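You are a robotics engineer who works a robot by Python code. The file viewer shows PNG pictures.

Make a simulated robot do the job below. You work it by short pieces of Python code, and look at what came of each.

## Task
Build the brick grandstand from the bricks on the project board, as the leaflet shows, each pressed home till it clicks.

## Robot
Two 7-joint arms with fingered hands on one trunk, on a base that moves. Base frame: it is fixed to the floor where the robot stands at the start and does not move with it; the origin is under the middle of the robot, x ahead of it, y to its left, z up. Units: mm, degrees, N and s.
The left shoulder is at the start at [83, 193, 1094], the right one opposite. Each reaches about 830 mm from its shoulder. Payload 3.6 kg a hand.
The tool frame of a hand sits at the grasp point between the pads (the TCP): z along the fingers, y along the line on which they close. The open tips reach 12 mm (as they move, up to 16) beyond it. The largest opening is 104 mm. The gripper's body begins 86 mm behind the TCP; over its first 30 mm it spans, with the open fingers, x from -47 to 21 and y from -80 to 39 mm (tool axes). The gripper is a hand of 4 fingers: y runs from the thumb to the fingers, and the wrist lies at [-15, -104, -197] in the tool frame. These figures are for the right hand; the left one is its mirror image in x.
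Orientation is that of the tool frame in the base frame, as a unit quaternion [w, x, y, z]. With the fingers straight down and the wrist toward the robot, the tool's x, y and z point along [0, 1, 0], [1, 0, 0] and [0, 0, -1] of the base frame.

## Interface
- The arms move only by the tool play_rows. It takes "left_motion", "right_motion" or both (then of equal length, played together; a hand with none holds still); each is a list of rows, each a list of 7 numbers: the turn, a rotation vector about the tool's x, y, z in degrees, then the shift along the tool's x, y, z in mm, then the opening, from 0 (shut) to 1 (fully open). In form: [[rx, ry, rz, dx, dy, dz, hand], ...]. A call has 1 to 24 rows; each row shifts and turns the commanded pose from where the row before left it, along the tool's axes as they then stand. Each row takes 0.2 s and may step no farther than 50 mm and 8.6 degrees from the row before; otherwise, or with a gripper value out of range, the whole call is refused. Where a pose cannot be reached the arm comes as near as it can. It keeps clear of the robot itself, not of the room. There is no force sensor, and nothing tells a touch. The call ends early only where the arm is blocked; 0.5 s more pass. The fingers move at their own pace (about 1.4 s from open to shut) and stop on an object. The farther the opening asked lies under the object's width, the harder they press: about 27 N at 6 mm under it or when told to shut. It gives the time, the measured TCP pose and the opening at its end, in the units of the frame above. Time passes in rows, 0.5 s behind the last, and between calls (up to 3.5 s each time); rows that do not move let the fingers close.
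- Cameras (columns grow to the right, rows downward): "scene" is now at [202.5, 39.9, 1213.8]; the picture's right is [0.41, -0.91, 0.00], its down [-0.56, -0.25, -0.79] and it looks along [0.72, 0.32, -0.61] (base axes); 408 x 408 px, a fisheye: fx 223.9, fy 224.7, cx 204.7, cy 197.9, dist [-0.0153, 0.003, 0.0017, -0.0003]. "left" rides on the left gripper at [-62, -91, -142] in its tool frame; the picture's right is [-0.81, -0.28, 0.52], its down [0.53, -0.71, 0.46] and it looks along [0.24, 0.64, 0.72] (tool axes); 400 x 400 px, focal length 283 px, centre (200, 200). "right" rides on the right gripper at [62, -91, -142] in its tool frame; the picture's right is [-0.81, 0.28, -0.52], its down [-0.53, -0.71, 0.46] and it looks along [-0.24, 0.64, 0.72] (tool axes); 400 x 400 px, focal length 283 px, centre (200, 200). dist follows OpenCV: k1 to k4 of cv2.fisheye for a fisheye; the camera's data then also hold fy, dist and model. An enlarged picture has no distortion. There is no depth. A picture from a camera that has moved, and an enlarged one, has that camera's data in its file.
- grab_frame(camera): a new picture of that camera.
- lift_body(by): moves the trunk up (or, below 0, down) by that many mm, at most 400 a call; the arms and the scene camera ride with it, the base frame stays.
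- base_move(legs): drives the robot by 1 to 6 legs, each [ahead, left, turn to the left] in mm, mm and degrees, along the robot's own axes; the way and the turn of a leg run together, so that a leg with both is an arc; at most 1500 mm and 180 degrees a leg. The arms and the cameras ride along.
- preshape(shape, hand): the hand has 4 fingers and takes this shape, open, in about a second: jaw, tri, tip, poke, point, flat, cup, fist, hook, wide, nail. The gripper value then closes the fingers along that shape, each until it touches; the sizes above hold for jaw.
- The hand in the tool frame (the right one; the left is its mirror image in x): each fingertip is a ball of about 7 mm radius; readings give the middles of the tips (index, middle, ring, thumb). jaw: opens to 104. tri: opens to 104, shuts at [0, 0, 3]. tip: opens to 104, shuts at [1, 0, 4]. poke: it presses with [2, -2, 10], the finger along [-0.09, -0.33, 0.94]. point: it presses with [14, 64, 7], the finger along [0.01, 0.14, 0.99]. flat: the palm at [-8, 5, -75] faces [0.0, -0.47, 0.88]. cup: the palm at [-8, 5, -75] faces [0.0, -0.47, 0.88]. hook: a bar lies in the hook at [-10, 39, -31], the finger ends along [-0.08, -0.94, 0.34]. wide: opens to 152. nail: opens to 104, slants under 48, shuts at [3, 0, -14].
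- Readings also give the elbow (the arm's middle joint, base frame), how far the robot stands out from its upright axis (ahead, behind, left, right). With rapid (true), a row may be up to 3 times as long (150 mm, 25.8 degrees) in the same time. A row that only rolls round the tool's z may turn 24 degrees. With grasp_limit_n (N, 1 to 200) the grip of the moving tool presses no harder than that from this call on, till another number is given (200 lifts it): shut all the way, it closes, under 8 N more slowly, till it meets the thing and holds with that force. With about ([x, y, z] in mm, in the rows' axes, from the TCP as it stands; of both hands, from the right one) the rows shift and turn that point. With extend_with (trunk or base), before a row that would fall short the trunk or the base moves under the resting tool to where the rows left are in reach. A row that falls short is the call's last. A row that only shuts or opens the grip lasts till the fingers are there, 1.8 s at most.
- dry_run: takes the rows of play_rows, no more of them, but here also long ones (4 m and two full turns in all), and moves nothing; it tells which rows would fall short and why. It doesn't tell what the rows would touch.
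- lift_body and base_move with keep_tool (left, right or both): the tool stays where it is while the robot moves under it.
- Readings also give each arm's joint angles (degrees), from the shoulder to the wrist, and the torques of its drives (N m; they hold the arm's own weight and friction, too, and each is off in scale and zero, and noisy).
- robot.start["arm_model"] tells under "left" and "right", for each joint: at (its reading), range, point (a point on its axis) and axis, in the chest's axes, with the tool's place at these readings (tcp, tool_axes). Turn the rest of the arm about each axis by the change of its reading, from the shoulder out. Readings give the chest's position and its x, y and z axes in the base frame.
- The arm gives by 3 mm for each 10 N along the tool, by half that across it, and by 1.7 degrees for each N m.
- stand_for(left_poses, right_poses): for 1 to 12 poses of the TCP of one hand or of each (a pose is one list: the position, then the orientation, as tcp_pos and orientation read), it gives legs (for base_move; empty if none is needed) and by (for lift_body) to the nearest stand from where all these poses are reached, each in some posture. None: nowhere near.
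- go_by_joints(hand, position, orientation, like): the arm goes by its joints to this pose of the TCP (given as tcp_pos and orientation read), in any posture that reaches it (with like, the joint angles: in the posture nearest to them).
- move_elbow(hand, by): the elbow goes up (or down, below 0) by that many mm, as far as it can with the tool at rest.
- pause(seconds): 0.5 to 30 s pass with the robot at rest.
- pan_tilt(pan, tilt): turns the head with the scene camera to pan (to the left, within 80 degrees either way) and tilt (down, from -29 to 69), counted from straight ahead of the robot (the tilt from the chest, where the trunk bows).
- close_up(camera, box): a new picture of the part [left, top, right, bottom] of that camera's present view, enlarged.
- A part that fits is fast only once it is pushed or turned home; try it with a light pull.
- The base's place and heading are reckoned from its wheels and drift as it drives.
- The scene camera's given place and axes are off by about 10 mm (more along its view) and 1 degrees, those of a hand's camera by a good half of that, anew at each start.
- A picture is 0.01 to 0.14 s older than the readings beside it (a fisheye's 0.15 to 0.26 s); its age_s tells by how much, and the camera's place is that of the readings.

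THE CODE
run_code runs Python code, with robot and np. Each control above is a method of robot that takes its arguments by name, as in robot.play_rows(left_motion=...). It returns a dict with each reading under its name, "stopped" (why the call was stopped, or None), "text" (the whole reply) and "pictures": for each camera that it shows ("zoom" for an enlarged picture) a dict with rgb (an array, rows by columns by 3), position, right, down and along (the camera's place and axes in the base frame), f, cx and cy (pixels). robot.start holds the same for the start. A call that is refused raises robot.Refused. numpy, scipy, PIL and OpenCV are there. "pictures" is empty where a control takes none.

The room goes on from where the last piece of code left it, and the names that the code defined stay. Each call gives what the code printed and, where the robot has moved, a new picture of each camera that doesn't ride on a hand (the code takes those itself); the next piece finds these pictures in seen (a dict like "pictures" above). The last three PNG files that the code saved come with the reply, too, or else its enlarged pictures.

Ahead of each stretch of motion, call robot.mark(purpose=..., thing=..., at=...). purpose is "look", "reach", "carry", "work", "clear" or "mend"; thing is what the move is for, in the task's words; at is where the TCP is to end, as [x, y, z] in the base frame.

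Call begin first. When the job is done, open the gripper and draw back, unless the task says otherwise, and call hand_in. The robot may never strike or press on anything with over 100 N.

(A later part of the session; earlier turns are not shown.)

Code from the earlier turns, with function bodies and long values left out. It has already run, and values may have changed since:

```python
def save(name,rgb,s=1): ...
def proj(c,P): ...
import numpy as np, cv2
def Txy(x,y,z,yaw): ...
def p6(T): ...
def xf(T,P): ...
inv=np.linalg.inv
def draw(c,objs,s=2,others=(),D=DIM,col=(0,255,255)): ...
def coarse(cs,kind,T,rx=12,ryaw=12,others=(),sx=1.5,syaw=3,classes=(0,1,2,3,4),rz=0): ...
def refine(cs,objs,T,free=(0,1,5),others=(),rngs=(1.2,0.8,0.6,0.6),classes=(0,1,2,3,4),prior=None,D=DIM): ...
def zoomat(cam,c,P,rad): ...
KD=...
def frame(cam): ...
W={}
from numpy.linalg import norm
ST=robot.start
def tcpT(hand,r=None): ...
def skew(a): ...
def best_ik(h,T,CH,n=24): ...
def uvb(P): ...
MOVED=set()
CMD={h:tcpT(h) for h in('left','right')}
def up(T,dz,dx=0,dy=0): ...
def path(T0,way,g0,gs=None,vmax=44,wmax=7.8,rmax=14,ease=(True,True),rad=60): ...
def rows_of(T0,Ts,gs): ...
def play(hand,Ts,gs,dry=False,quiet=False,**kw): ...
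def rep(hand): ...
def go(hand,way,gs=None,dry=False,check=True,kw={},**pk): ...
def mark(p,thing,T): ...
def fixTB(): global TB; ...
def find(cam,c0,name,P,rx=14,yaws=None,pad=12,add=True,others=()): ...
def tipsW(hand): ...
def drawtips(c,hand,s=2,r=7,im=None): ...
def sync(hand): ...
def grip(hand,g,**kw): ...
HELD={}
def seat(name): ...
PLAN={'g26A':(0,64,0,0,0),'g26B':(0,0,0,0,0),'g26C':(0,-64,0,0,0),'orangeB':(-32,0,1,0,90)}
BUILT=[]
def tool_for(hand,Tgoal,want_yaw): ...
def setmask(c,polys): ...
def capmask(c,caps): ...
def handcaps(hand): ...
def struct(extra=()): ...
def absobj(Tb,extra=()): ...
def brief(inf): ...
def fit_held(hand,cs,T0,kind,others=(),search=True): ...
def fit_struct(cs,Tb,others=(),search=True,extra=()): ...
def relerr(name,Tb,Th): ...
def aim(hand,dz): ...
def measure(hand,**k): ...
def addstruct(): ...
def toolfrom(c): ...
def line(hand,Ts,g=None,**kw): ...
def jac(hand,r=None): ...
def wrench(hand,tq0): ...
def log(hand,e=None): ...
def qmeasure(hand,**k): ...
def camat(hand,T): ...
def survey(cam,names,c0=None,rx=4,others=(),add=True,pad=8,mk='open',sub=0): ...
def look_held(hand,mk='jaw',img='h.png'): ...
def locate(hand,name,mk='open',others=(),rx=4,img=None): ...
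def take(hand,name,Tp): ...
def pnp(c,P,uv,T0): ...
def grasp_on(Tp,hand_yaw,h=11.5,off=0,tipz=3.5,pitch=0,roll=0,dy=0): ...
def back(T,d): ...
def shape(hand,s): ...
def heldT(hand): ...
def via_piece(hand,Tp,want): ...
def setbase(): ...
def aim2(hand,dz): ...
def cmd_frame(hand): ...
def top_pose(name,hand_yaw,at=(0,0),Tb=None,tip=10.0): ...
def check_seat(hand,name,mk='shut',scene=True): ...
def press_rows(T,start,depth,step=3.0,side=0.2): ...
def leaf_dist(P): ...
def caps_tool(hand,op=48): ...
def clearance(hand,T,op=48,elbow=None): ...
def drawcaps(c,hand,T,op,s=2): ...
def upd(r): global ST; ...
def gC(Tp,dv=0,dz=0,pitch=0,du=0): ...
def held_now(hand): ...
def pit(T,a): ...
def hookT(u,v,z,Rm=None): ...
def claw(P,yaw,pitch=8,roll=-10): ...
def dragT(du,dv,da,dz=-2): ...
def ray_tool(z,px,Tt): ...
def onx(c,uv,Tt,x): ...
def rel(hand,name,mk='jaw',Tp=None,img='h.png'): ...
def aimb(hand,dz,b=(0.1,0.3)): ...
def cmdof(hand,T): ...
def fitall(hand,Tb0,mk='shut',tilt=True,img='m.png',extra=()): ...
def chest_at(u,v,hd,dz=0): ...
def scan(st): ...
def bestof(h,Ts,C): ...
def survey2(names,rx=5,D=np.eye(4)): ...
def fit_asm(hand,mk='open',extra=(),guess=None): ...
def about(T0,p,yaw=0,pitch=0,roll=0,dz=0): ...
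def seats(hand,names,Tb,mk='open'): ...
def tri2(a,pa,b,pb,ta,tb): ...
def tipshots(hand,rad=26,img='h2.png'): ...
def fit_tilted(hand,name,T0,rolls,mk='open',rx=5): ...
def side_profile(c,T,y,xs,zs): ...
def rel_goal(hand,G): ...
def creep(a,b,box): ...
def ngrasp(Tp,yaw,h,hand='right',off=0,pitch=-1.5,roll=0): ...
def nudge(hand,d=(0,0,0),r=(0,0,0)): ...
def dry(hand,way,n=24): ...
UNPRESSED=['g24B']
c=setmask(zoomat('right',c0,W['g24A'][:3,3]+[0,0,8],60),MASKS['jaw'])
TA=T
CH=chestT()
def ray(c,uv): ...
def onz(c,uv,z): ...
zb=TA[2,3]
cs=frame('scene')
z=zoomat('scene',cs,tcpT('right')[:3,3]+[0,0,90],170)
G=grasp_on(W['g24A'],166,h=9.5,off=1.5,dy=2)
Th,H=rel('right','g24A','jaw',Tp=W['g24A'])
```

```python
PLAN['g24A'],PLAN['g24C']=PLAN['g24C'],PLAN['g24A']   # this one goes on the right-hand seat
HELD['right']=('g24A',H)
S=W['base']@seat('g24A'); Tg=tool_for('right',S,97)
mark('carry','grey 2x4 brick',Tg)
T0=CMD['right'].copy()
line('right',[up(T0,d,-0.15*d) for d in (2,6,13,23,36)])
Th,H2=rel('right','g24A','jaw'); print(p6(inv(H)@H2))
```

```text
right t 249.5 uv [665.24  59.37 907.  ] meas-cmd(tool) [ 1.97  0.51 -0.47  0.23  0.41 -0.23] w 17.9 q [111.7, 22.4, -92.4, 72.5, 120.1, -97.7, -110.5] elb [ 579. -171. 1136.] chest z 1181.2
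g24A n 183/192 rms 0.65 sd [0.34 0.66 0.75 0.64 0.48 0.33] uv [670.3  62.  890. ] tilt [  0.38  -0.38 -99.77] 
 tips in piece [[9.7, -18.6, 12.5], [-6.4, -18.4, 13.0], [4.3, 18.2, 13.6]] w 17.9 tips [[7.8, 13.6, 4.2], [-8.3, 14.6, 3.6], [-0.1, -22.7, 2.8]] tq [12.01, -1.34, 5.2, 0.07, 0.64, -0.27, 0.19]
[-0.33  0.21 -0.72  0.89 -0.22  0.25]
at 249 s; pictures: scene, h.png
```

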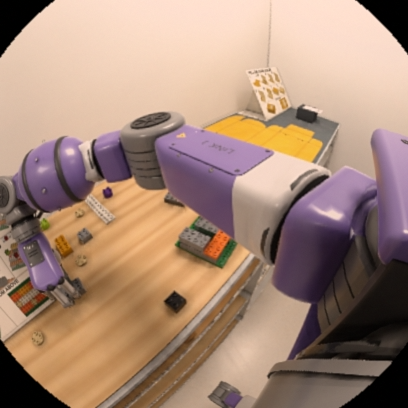

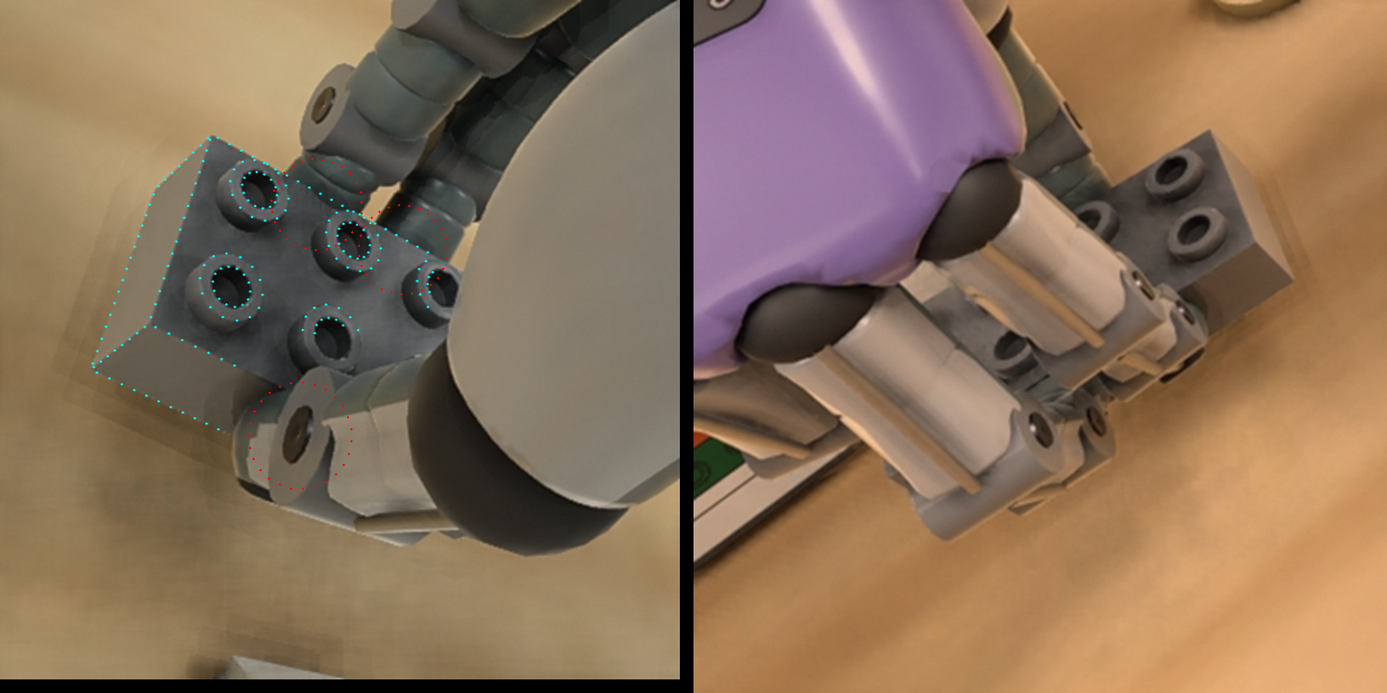

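```python
HELD['right']=('g24A',H2)
Tg=tool_for('right',S,97)
go('right',[up(CMD['right'],40,-10,-40),up(Tg,50),up(Tg,11)],vmax=34,wmax=6,rad=30)
e=measure('right',mk='jaw')
```

```text
18 rows: every row is in reach
right t 253.4 uv [ 579.9  -340.78  913.9 ] meas-cmd(tool) [ 0.35 -1.89 -1.97  0.43  0.09  0.06] w 17.9 q [102.4, 91.8, -86.9, 86.3, 128.4, -83.6, -100.7] elb [ 322. -410. 1171.] chest z 1182.2
held n 372/381 rms 0.74 sd [0.24 0.43 0.49 0.43 0.36 0.24] moved in hand [ 0.27  0.34  0.38 -0.24 -0.41  0.15]
struct n 1520/1700 rms 1.00 sd [0.06 0.12 0.12 0.07 0.08 0.04] vs map [ 1.55 -3.13 -0.34  0.04 -0.05 -0.01]
ERR hand cam [-2.14 -0.69 12.89 -0.11  0.56  0.08]
ERR scene    [-1.65 -2.41 12.88 -0.5  -0.21  0.08] n 1210/1326 rms 0.74 sd [0.15 0.31 0.36 0.08 0.07 0.06] | n 126/145 rms 0.69 sd [0.71 1.8  1.67 0.78 0.69 0.53]
at 253 s; pictures: scene, m.png
```

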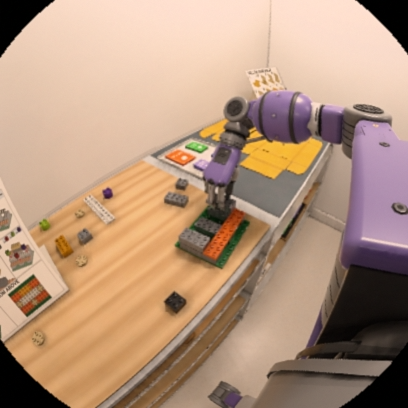

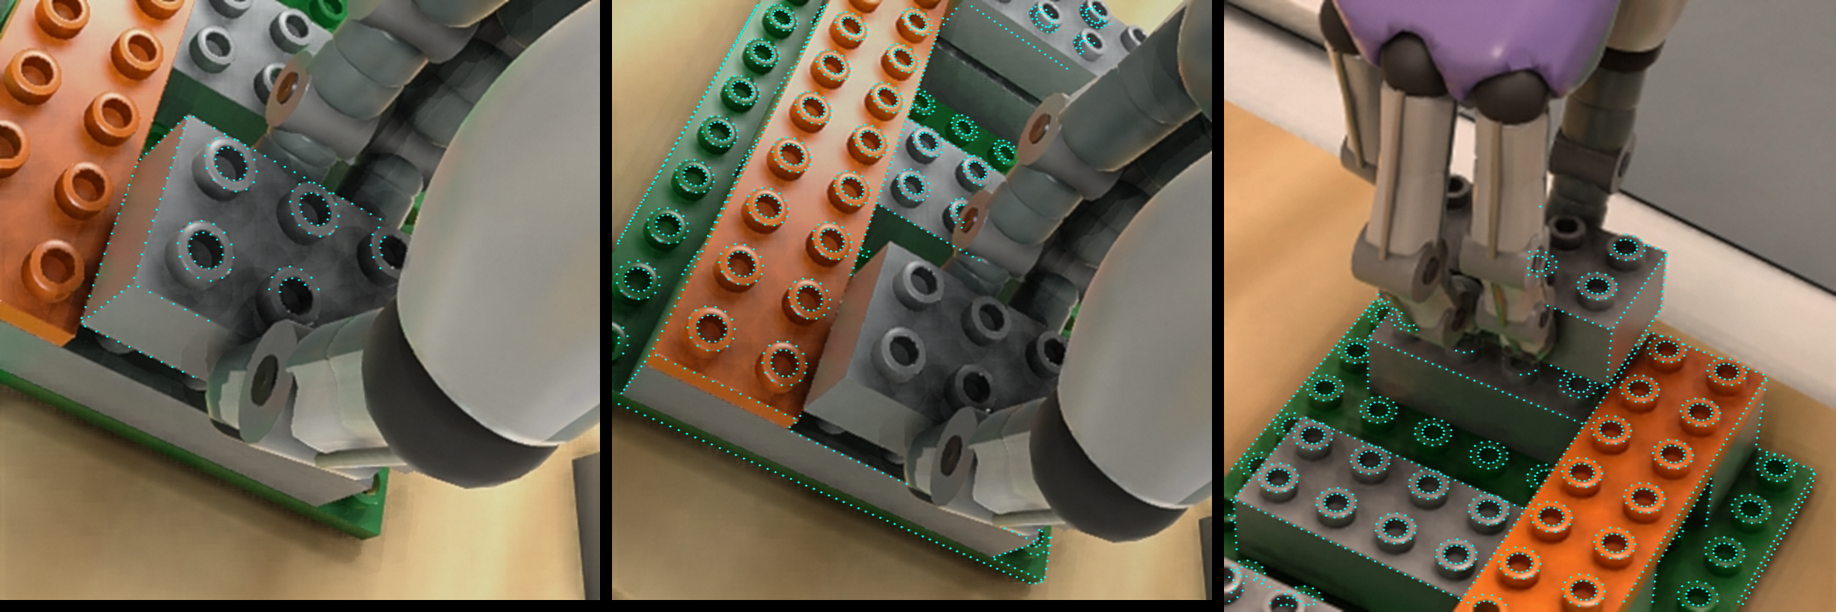

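```python
setbase()
line('right',[aimb('right',11,(1.0,0.5)),aimb('right',7.5,(1.2,0.5)),aimb('right',4.6,(1.0,0.5))])
e=measure('right',mk='jaw')
```

```text
right t 254.3 uv [ 582.98 -336.96  904.1 ] meas-cmd(tool) [-0.06  0.29 -0.45  0.22  0.1  -0.25] w 17.9 q [101.6, 91.2, -87.5, 85.9, 129.1, -81.9, -102.0] elb [ 327. -409. 1169.] chest z 1182.2
held n 370/383 rms 0.65 sd [0.24 0.44 0.5  0.44 0.34 0.24] moved in hand [-0.08  0.03 -0.01  0.11  0.15 -0.04]
struct n 1503/1677 rms 0.97 sd [0.06 0.12 0.12 0.07 0.08 0.04] vs map [ 0.36  1.9  -0.97  0.09 -0.04  0.09]
ERR hand cam [ 1.97  1.71  4.93  0.13 -0.3   0.07]
ERR scene    [ 2.31  0.24  5.04 -0.3  -0.9   0.16] n 1263/1405 rms 0.74 sd [0.14 0.29 0.34 0.08 0.07 0.06] | n 117/137 rms 0.68 sd [0.74 1.9  1.74 0.89 0.78 0.6 ]
at 254 s; pictures: scene, m.png
```

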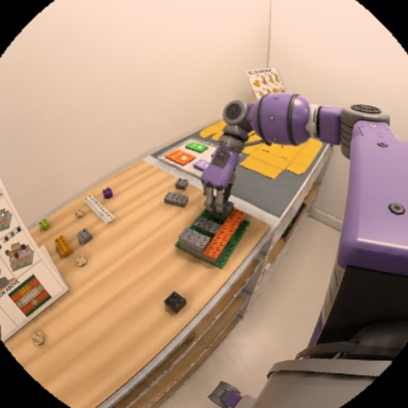

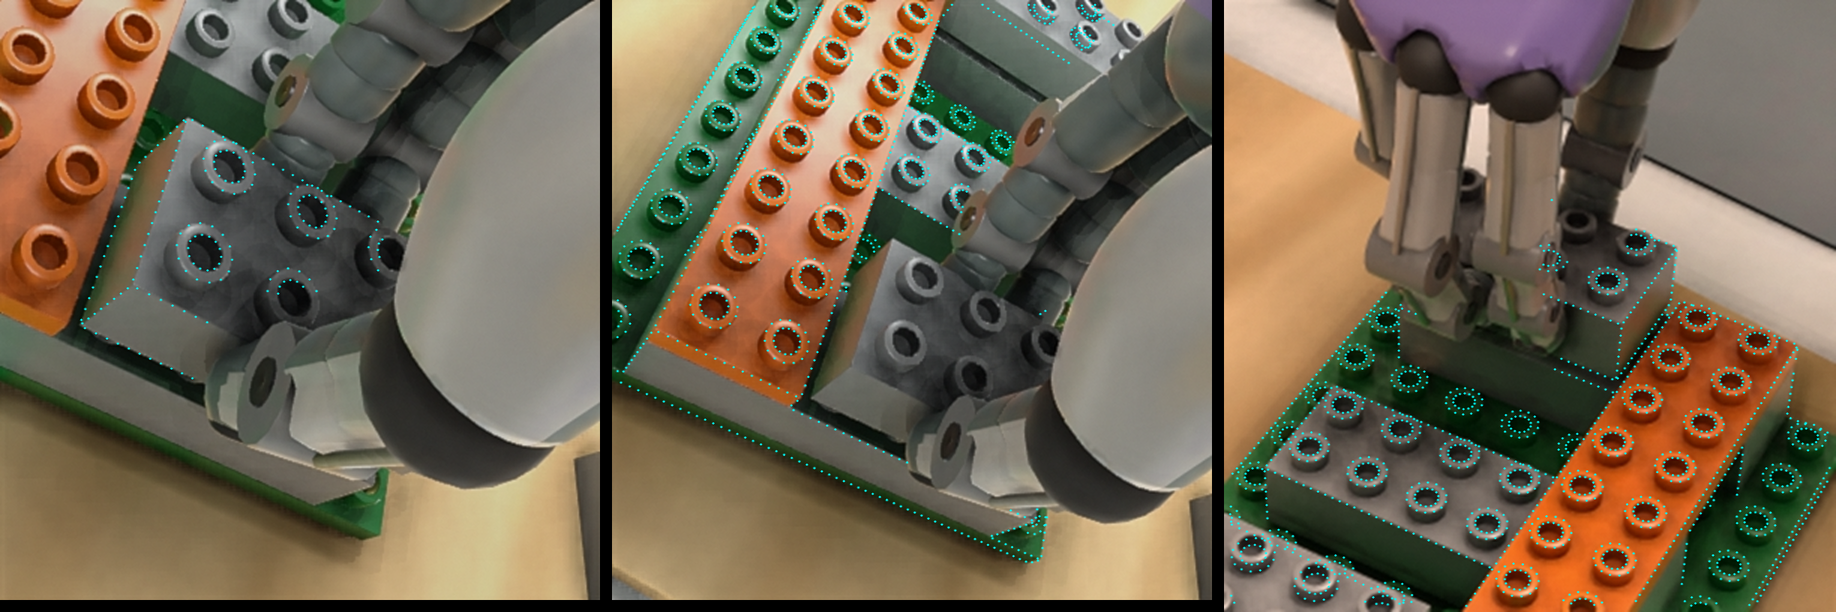

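```python
line('right',[nudge('right',(-2.3,-1.3,-0.3)),nudge('right',(-2.3,-1.3,-1.6)),nudge('right',(-2.2,-1.3,-3.6))])
e=measure('right',mk='jaw'); print(ST['right_fingertips'])
```

```text
right t 255.1 uv [ 580.09 -340.53  903.5 ] meas-cmd(tool) [ 0.95 -1.61 -3.48  0.1   0.08 -0.02] w 17.9 q [101.2, 91.6, -87.7, 85.9, 129.3, -81.7, -102.6] elb [ 324. -411. 1167.] chest z 1182.3
held n 367/378 rms 0.70 sd [0.24 0.44 0.51 0.44 0.35 0.25] moved in hand [-0.03  0.06  0.43  0.13 -0.07 -0.32]
struct n 1434/1602 rms 1.01 sd [0.06 0.12 0.12 0.07 0.09 0.04] vs map [-0.05  1.05  0.09 -0.   -0.06 -0.21]
ERR hand cam [ 0.43  0.46  3.12 -0.01 -0.26 -0.  ]
ERR scene    [ 0.67 -0.6   3.61 -0.39 -1.24  0.17] n 1266/1401 rms 0.74 sd [0.14 0.29 0.34 0.08 0.07 0.06] | n 114/143 rms 0.70 sd [0.82 2.13 2.05 0.84 0.84 0.59]
[[7.8, 13.6, 4.2], [-8.3, 14.6, 3.6], [-25.3, -4.8, -63.6], [-0.1, -22.7, 2.8]]
at 255 s; pictures: scene, m.png
```

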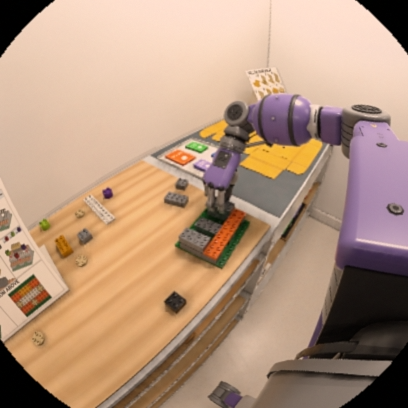

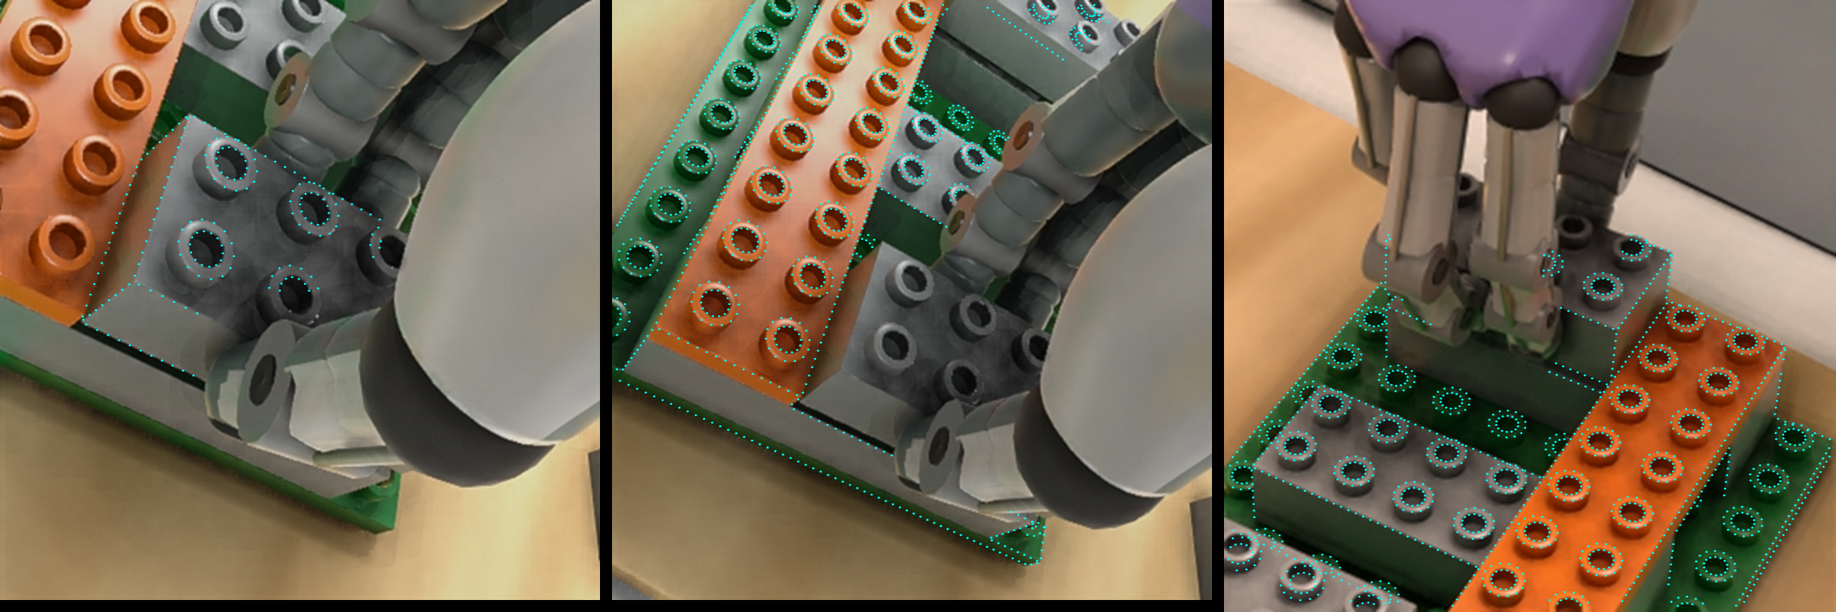

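```python
def let_go(hand,thing,g=0.42,push=3.0):
    name=HELD[hand][0]
    if push:
        mark('work',thing,nudge(hand,(0,0,-push))); line(hand,[nudge(hand,(0,0,-push))]*2,quiet=True)
    T0=up(CMD[hand],push+1.5); mark('clear',thing,up(T0,35))
    play(hand,[T0],[g],quiet=True); grip(hand,g)
    setbase(); BUILT.append(name); UNPRESSED.append(name); HELD.pop(hand); return T0
T0=let_go('right','grey 2x4 brick')
G=grasp_on(W['g24C'],108,h=9.5,off=0,dy=2)
mark('reach','grey 2x4 brick',G)
go('right',[up(T0,36),up(G,62),up(G,30)],[0.42,0.42,0.42],rad=25)
W['g24C']=locate('right','g24C','jaw',img='h.png')
G=grasp_on(W['g24C'],108,h=9.5,off=0,dy=2); print(p6(inv(CMD['right'])@G),ST['right_fingertips'])
cs=frame('scene'); z=zoomat('scene',cs,W['base'][:3,3]+[0,0,25],100); save('a.png',draw(z,absobj(W['base'])[:1],2))
```

```text
grip 43.1 [[8.9, 28.8, 3.8], [-9.2, 28.7, 3.5], [-25.0, -7.2, -55.3], [0.3, -29.7, 2.7]] None
8 rows: every row is in reach
right t 259.3 uv [ 719.37 -309.98  902.9 ] meas-cmd(tool) [-0.06  0.05 -1.22  0.29  0.22 -0.05] w 44.1 q [106.9, 57.2, -84.6, 43.5, 121.3, -100.2, -116.3] elb [ 488. -330. 1138.] chest z 1179.8
g24C vs map [-1.53 -1.05 -2.04  0.    0.   -0.29] score 0.51 n 212/257 rms 0.87 sd [0.24 0.48 0.78 0.3 ]
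[ 0.93  0.19 31.88 -0.23 -0.11  0.28] [[8.9, 28.8, 3.8], [-9.2, 28.7, 3.5], [-25.0, -7.2, -55.3], [0.3, -29.7, 2.7]]
at 259 s; pictures: scene, h.png, a.png
```

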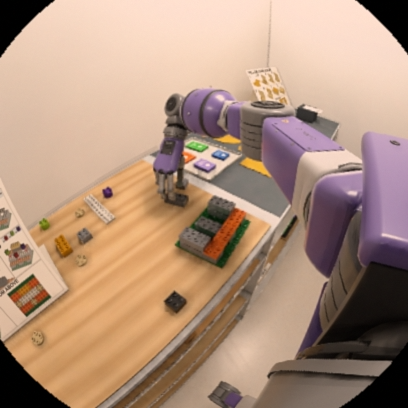

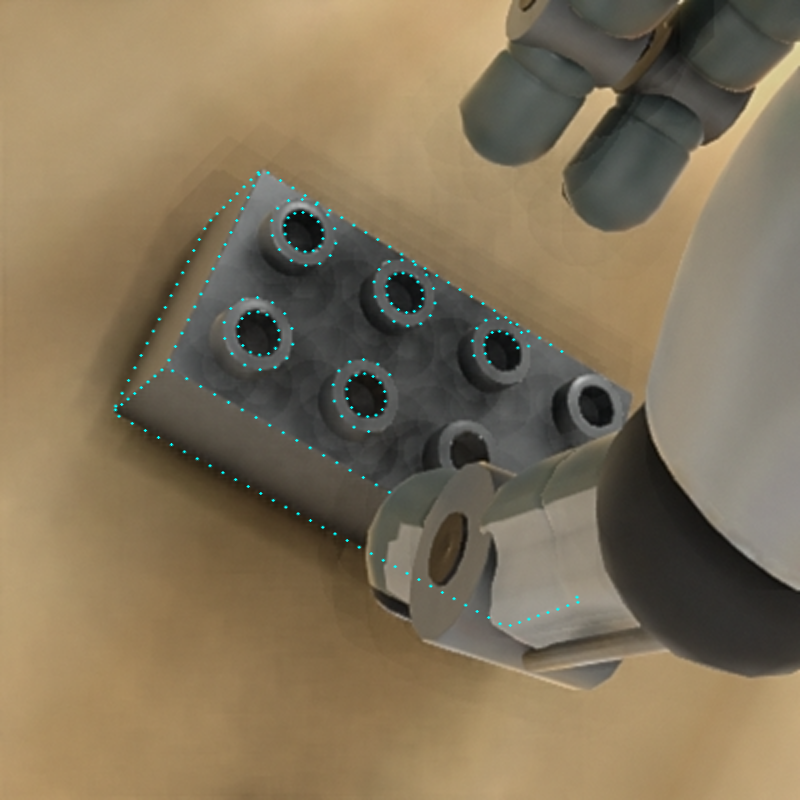

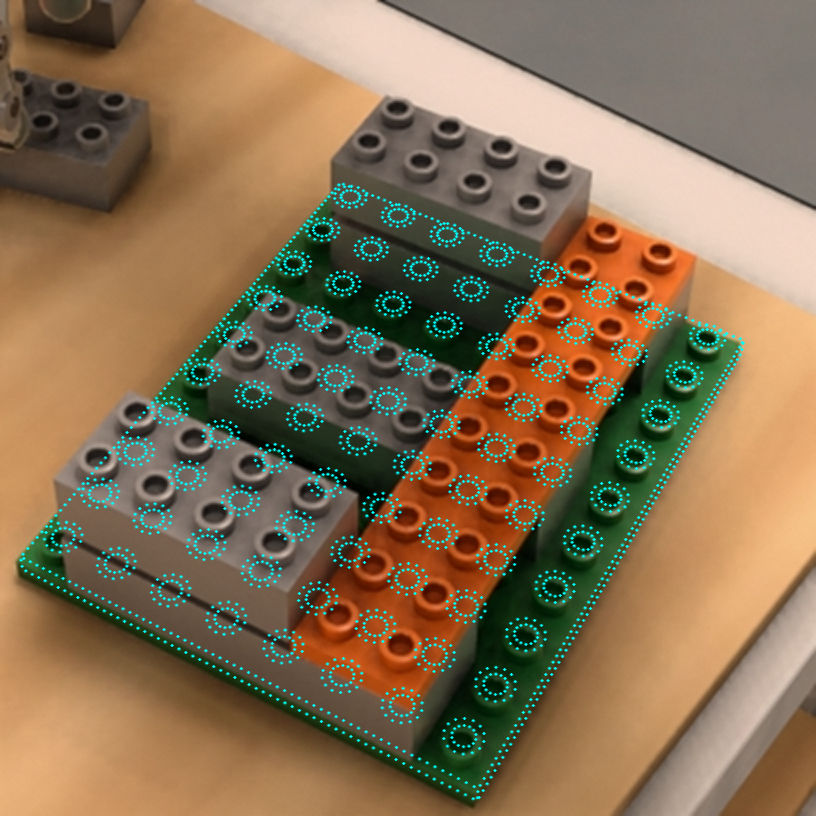

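```python
def pick(hand,name,G,g,lim=5,wait=0.7,mk='jaw',lift=(2,6,13,23,36),vmax=12):
    go(hand,[G],[g],vmax=vmax,check=False)
    grip(hand,0,grasp_limit_n=lim)
    upd(robot.pause(seconds=wait)); print(ST['time'],ST[hand+'_grip_width'],ST[hand+'_fingertips'])
    Th,H=rel(hand,name,mk,Tp=W[name],img='g.png'); HELD[hand]=(name,H); MOVED.add(name); return H
def lift(hand,thing,Tg,mk='jaw',steps=(2,6,13,23,36),du=0,dv=0):
    name,H=HELD[hand]; mark('carry',thing,Tg); T0=CMD[hand].copy()
    line(hand,[up(T0,d,du*d,dv*d) for d in steps])
    Th,H2=rel(hand,name,mk); print('moved in hand',p6(inv(H)@H2)); HELD[hand]=(name,H2)
G=grasp_on(W['g24C'],108,h=11.0,off=-1,dy=2.5)
H=pick('right','g24C',G,0.41)
S=W['base']@seat('g24C'); lift('right','grey 2x4 brick',tool_for('right',S,97))
```

```text
right t 260.7 uv [ 720.09 -309.69  873.9 ] meas-cmd(tool) [-1.36  0.66 -2.76  0.07 -0.22  0.03] w 42.5 q [103.0, 55.8, -83.7, 41.0, 121.5, -97.7, -119.0] elb [ 490. -326. 1124.] chest z 1179.8
grip 19.3 [[9.6, 17.3, 4.2], [-8.7, 16.7, 5.9], [-25.0, -7.2, -55.3], [-0.5, -21.6, 3.8]] None
262.5 17.4 [[8.5, 15.0, 3.7], [-7.7, 16.0, 5.1], [-25.5, -7.3, -60.3], [0.1, -20.5, 3.1]]
g24C n 209/219 rms 0.83 sd [0.37 0.69 0.75 0.61 0.59 0.39] uv [ 720.3 -312.3  856.1] tilt [ 0.87 -0.32 17.75] 
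 tips in piece [[-7.5, 17.8, 12.5], [8.7, 18.7, 11.0], [0.7, -17.7, 13.5]] w 17.4 tips [[8.5, 15.0, 3.7], [-7.7, 16.0, 5.1], [0.1, -20.5, 3.1]] tq [8.44, 2.29, 2.65, 0.06, -0.23, 0.13, 0.08]
right t 264.0 uv [ 718.32 -310.26  910.3 ] meas-cmd(tool) [ 0.5   0.66 -3.16  0.07 -0.22  0.06] w 16.5 q [106.4, 57.9, -82.2, 44.7, 120.3, -100.6, -115.0] elb [ 486. -334. 1136.] chest z 1181.3
g24C n 210/219 rms 0.78 sd [0.34 0.58 0.67 0.55 0.53 0.34] uv [ 719.4 -312.6  893.5] tilt [ 0.37  0.05 17.87] 
 tips in piece [[-7.2, 18.2, 11.8], [9.5, 18.6, 10.5], [1.7, -17.8, 11.7]] w 16.5 tips [[8.5, 15.0, 3.7], [-8.2, 15.5, 5.1], [-0.5, -20.9, 4.0]] tq [9.85, 1.69, 3.45, 0.15, 0.53, -0.34, 0.19]
moved in hand [-0.45 -0.47  0.77 -0.45  0.35  0.  ]
at 264 s; pictures: scene, g.png, h.png
```

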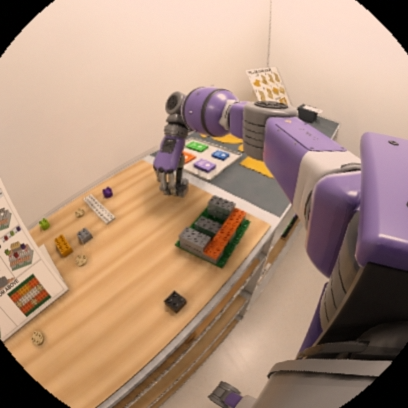

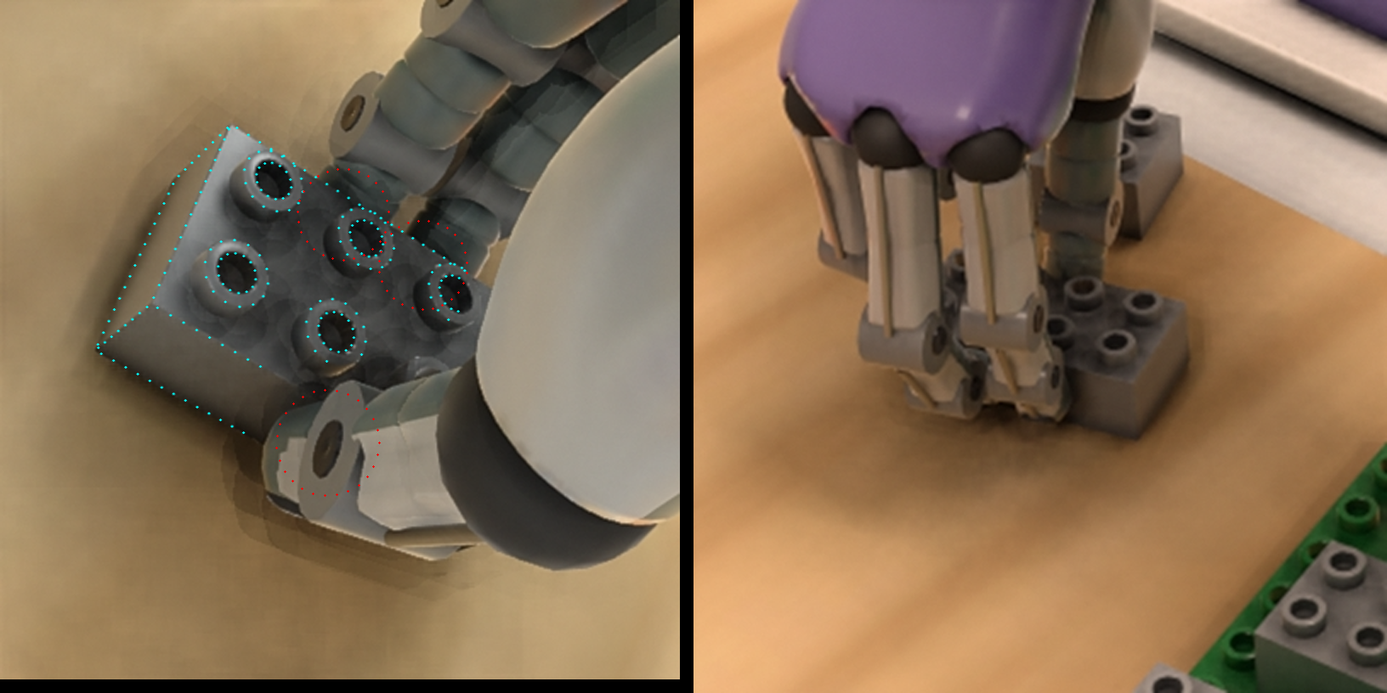

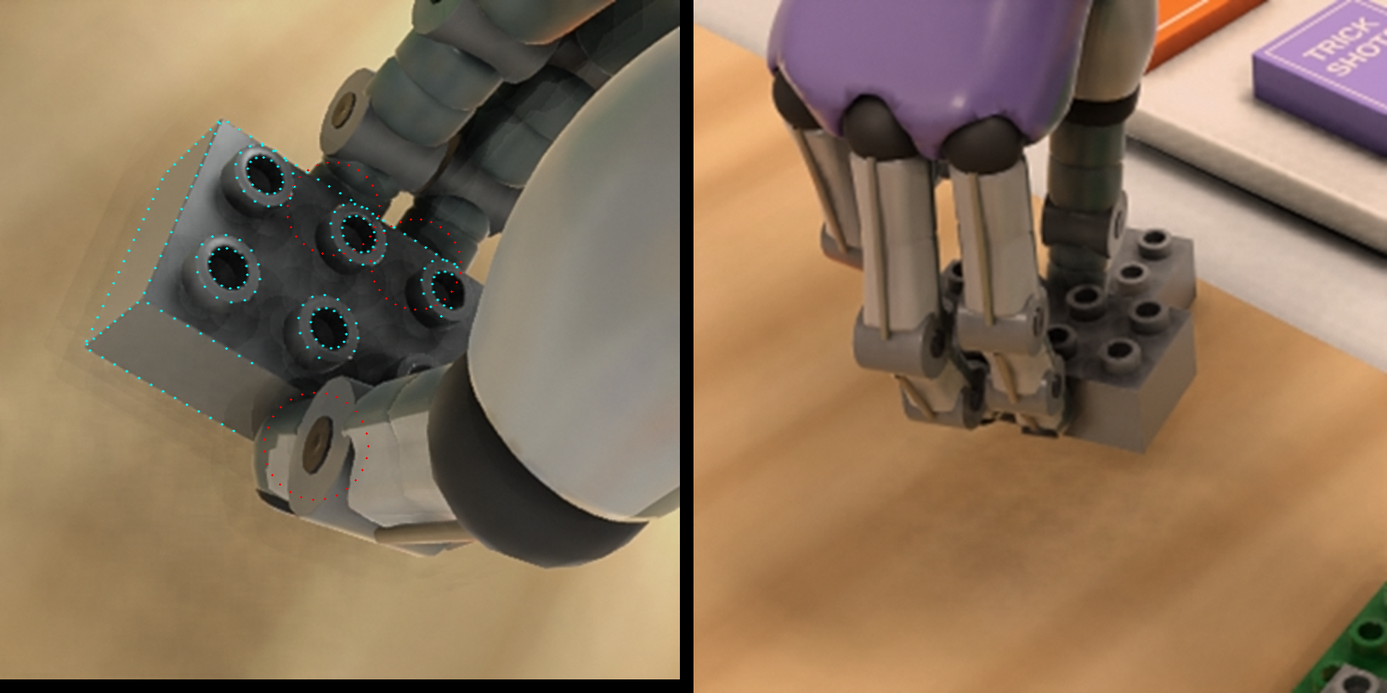

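```python
cs=frame('scene'); c0=frame('right'); Tt=toolfrom(c0)
z2=zoomat('scene',cs,xf(Tt,[[0,10,-15]])[0],55)
im=cv2.resize(z2['rgb'],(1020,1020),interpolation=cv2.INTER_CUBIC); k=1020/z2['rgb'].shape[0]
# align the scene camera on the held brick first
Th=Tt@HELD['right'][1]; T3,i3=refine([capmask(z2,handcaps('right'))],KD['g24C'],coarse([z2],KD['g24C'],Th,rx=4,ryaw=1,sx=1,syaw=1,rz=0)[0],free=(0,1)); Tt2=T3@inv(Th)@Tt; print(p6(inv(Th)@T3))
for y in (15,25,35,45):
    for zz in (-32,-20,-9,4):
        u=proj(z2,xf(Tt2,[[17,y,zz]]))[0]*k; cv2.circle(im,(int(u[0]),int(u[1])),3,(255,0,0),-1); cv2.putText(im,'%d,%d'%(y,zz),(int(u[0])+4,int(u[1])),0,0.4,(255,255,0),1)
save('a.png',im)
```

```text
[ 0.04 -0.95  0.    0.    0.    0.  ]
at 264 s; pictures: a.png
```

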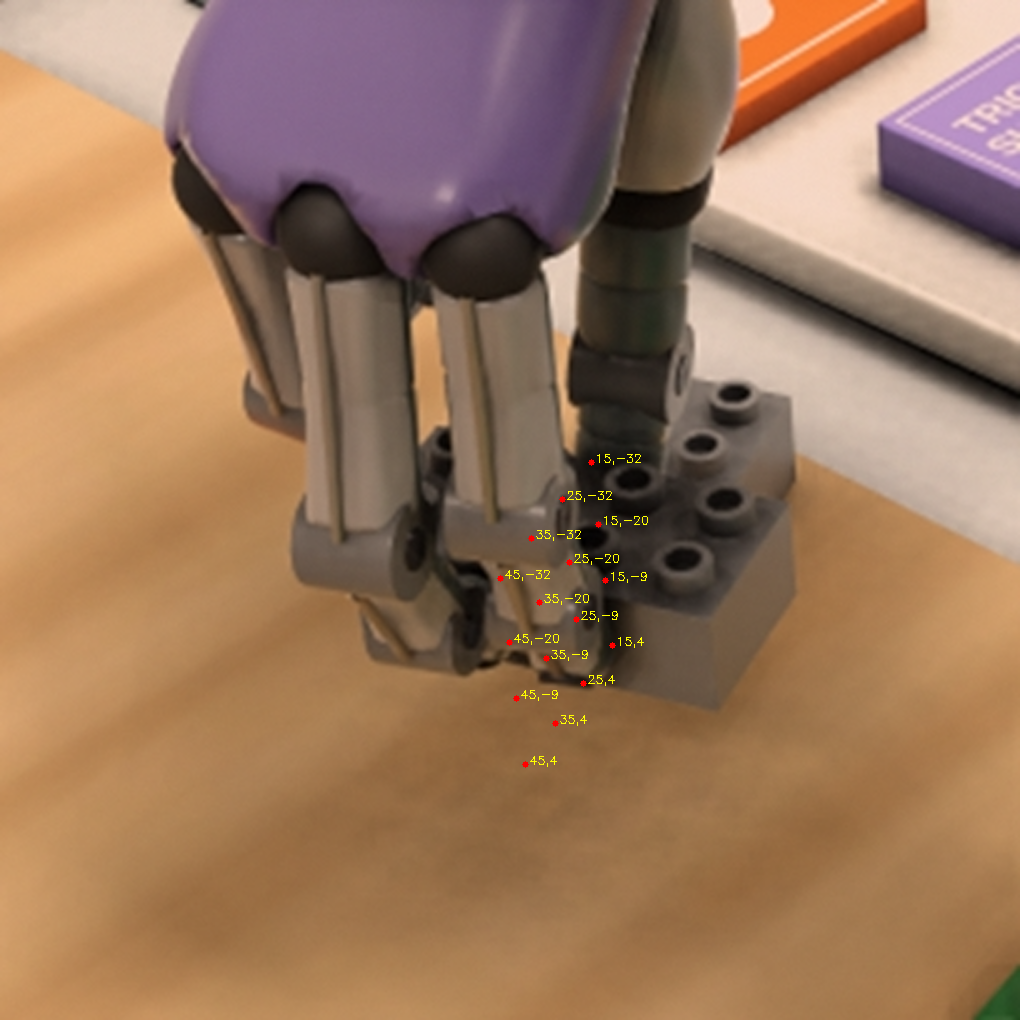

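```python
Tg=tool_for('right',S,97)
go('right',[up(CMD['right'],32,-15,5),up(Tg,44,3),up(Tg,10.5,1.5)],vmax=30,wmax=6,rad=22)
e=measure('right',mk='jaw')
```

```text
9 rows: every row is in reach
right t 266.2 uv [ 578.31 -277.69  911.8 ] meas-cmd(tool) [ 0.64  0.45 -1.57  0.09  0.01 -0.13] w 16.5 q [98.9, 91.5, -83.1, 99.0, 126.0, -77.3, -93.5] elb [ 321. -410. 1169.] chest z 1182.2
held n 434/438 rms 0.69 sd [0.19 0.41 0.46 0.38 0.33 0.23] moved in hand [-0.28 -0.4   0.34 -0.14  0.46  0.28]
struct n 1690/2073 rms 0.99 sd [0.05 0.08 0.11 0.08 0.07 0.03] vs map [ 0.17 -0.31 -0.41  0.03 -0.   -0.02]
ERR hand cam [ 2.29  0.17 12.39 -0.2   0.24  0.36]
ERR scene    [ 2.15 -0.51 12.73 -2.4   0.96  0.06] n 987/1397 rms 0.86 sd [0.18 0.37 0.42 0.09 0.11 0.06] | n 73/151 rms 1.11 sd [0.84 1.76 1.8  1.55 1.1  0.98]
at 266 s; pictures: scene, m.png
```

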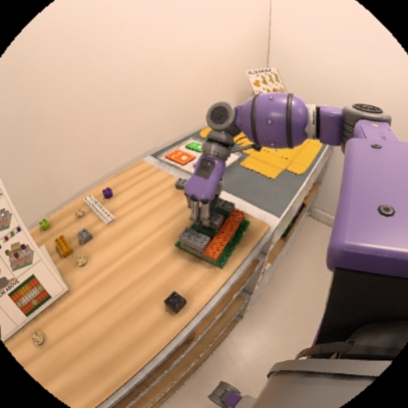

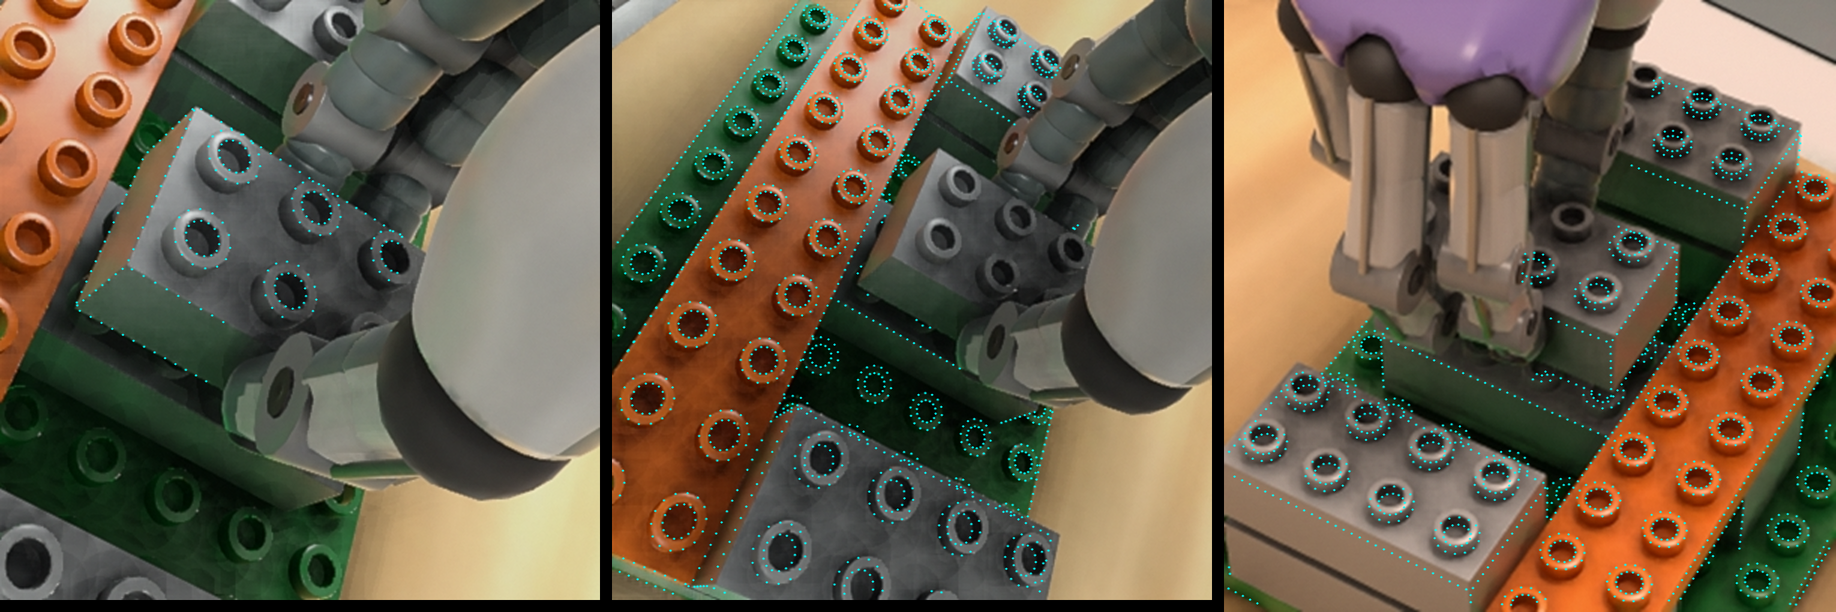

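```python
def struct(extra=()): return [('base',np.eye(4))]+[(KD[n],seat(n)@Txy(0,0,2.5 if n in UNPRESSED else 0,0)) for n in list(BUILT)+list(extra)]
e=measure('right',mk='jaw',scene=False); setbase()
line('right',[aimb('right',8.5,(1.8,0.4)),aimb('right',4.8,(1.6,0.4))])
e=measure('right',mk='jaw')
```

```text
held n 436/438 rms 0.68 sd [0.2  0.42 0.47 0.39 0.33 0.24] moved in hand [ 0.03  0.01 -0.03  0.01 -0.09 -0.04]
struct n 1891/2132 rms 1.04 sd [0.04 0.08 0.1  0.07 0.06 0.03] vs map [ 0.11 -0.46 -0.25 -0.3   0.07 -0.  ]
ERR hand cam [ 2.33  0.12 12.22  0.14  0.08  0.3 ]
right t 266.8 uv [ 577.13 -278.35  904.1 ] meas-cmd(tool) [ 1.11 -0.34 -1.29 -0.03 -0.03 -0.07] w 16.5 q [98.0, 91.6, -83.7, 99.0, 126.1, -75.9, -94.0] elb [ 324. -411. 1171.] chest z 1182.2
held n 430/437 rms 0.67 sd [0.2  0.42 0.47 0.39 0.33 0.23] moved in hand [ 0.06 -0.03  0.02 -0.02 -0.15 -0.1 ]
struct n 1836/2047 rms 1.00 sd [0.05 0.07 0.1  0.06 0.06 0.03] vs map [-1.54  0.61 -0.17 -0.33  0.11  0.05]
ERR hand cam [ 1.25  0.05  4.37  0.14 -0.08 -0.25]
ERR scene    [ 1.17 -0.43  4.61  0.47  1.21 -0.14] n 1376/1470 rms 0.91 sd [0.14 0.32 0.35 0.08 0.1  0.05] | n 108/146 rms 1.05 sd [0.77 1.52 1.6  1.14 1.01 0.57]
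at 267 s; pictures: scene, m.png
```

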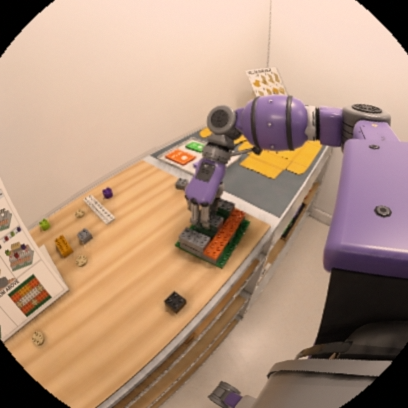

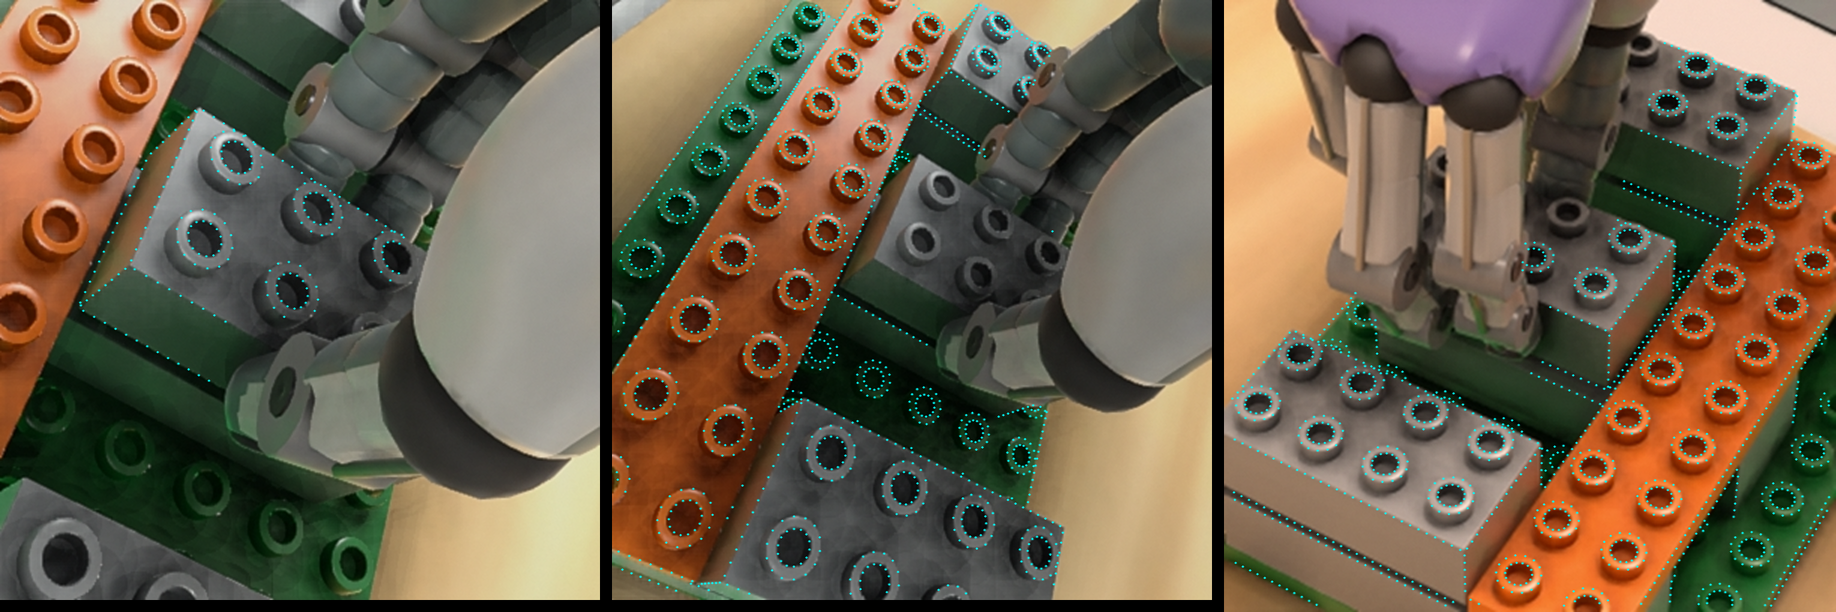

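```python
line('right',[nudge('right',(-1.6,0.2,-0.2)),nudge('right',(-1.6,0.2,-1.5)),nudge('right',(-1.5,0.2,-3.4))])
e=measure('right',mk='jaw'); print(ST['right_fingertips'])
```

```text
right t 267.7 uv [ 575.43 -277.78  901.7 ] meas-cmd(tool) [ 1.22  0.26 -2.29 -0.06  0.09  0.15] w 16.5 q [97.7, 91.7, -83.8, 99.2, 126.1, -75.4, -94.2] elb [ 324. -408. 1167.] chest z 1182.3
held n 428/435 rms 0.65 sd [0.2  0.41 0.45 0.38 0.34 0.23] moved in hand [-0.05 -0.19  0.49 -0.05  0.16  0.23]
struct n 1851/2042 rms 1.04 sd [0.05 0.07 0.1  0.07 0.06 0.03] vs map [-0.71 -0.32  0.39 -0.31  0.06  0.03]
ERR hand cam [ 0.32  0.55  2.77  0.09  0.01 -0.02]
ERR scene    [ 0.83 -1.13  2.51 -1.16 -0.79  0.01] n 1364/1458 rms 0.91 sd [0.14 0.31 0.34 0.08 0.11 0.05] | n 142/154 rms 0.69 sd [0.78 1.71 1.83 0.76 0.75 0.52]
[[8.5, 15.0, 3.7], [-8.2, 15.5, 5.1], [-24.8, -4.9, -64.4], [-0.5, -20.9, 4.0]]
at 268 s; pictures: scene, m.png
```

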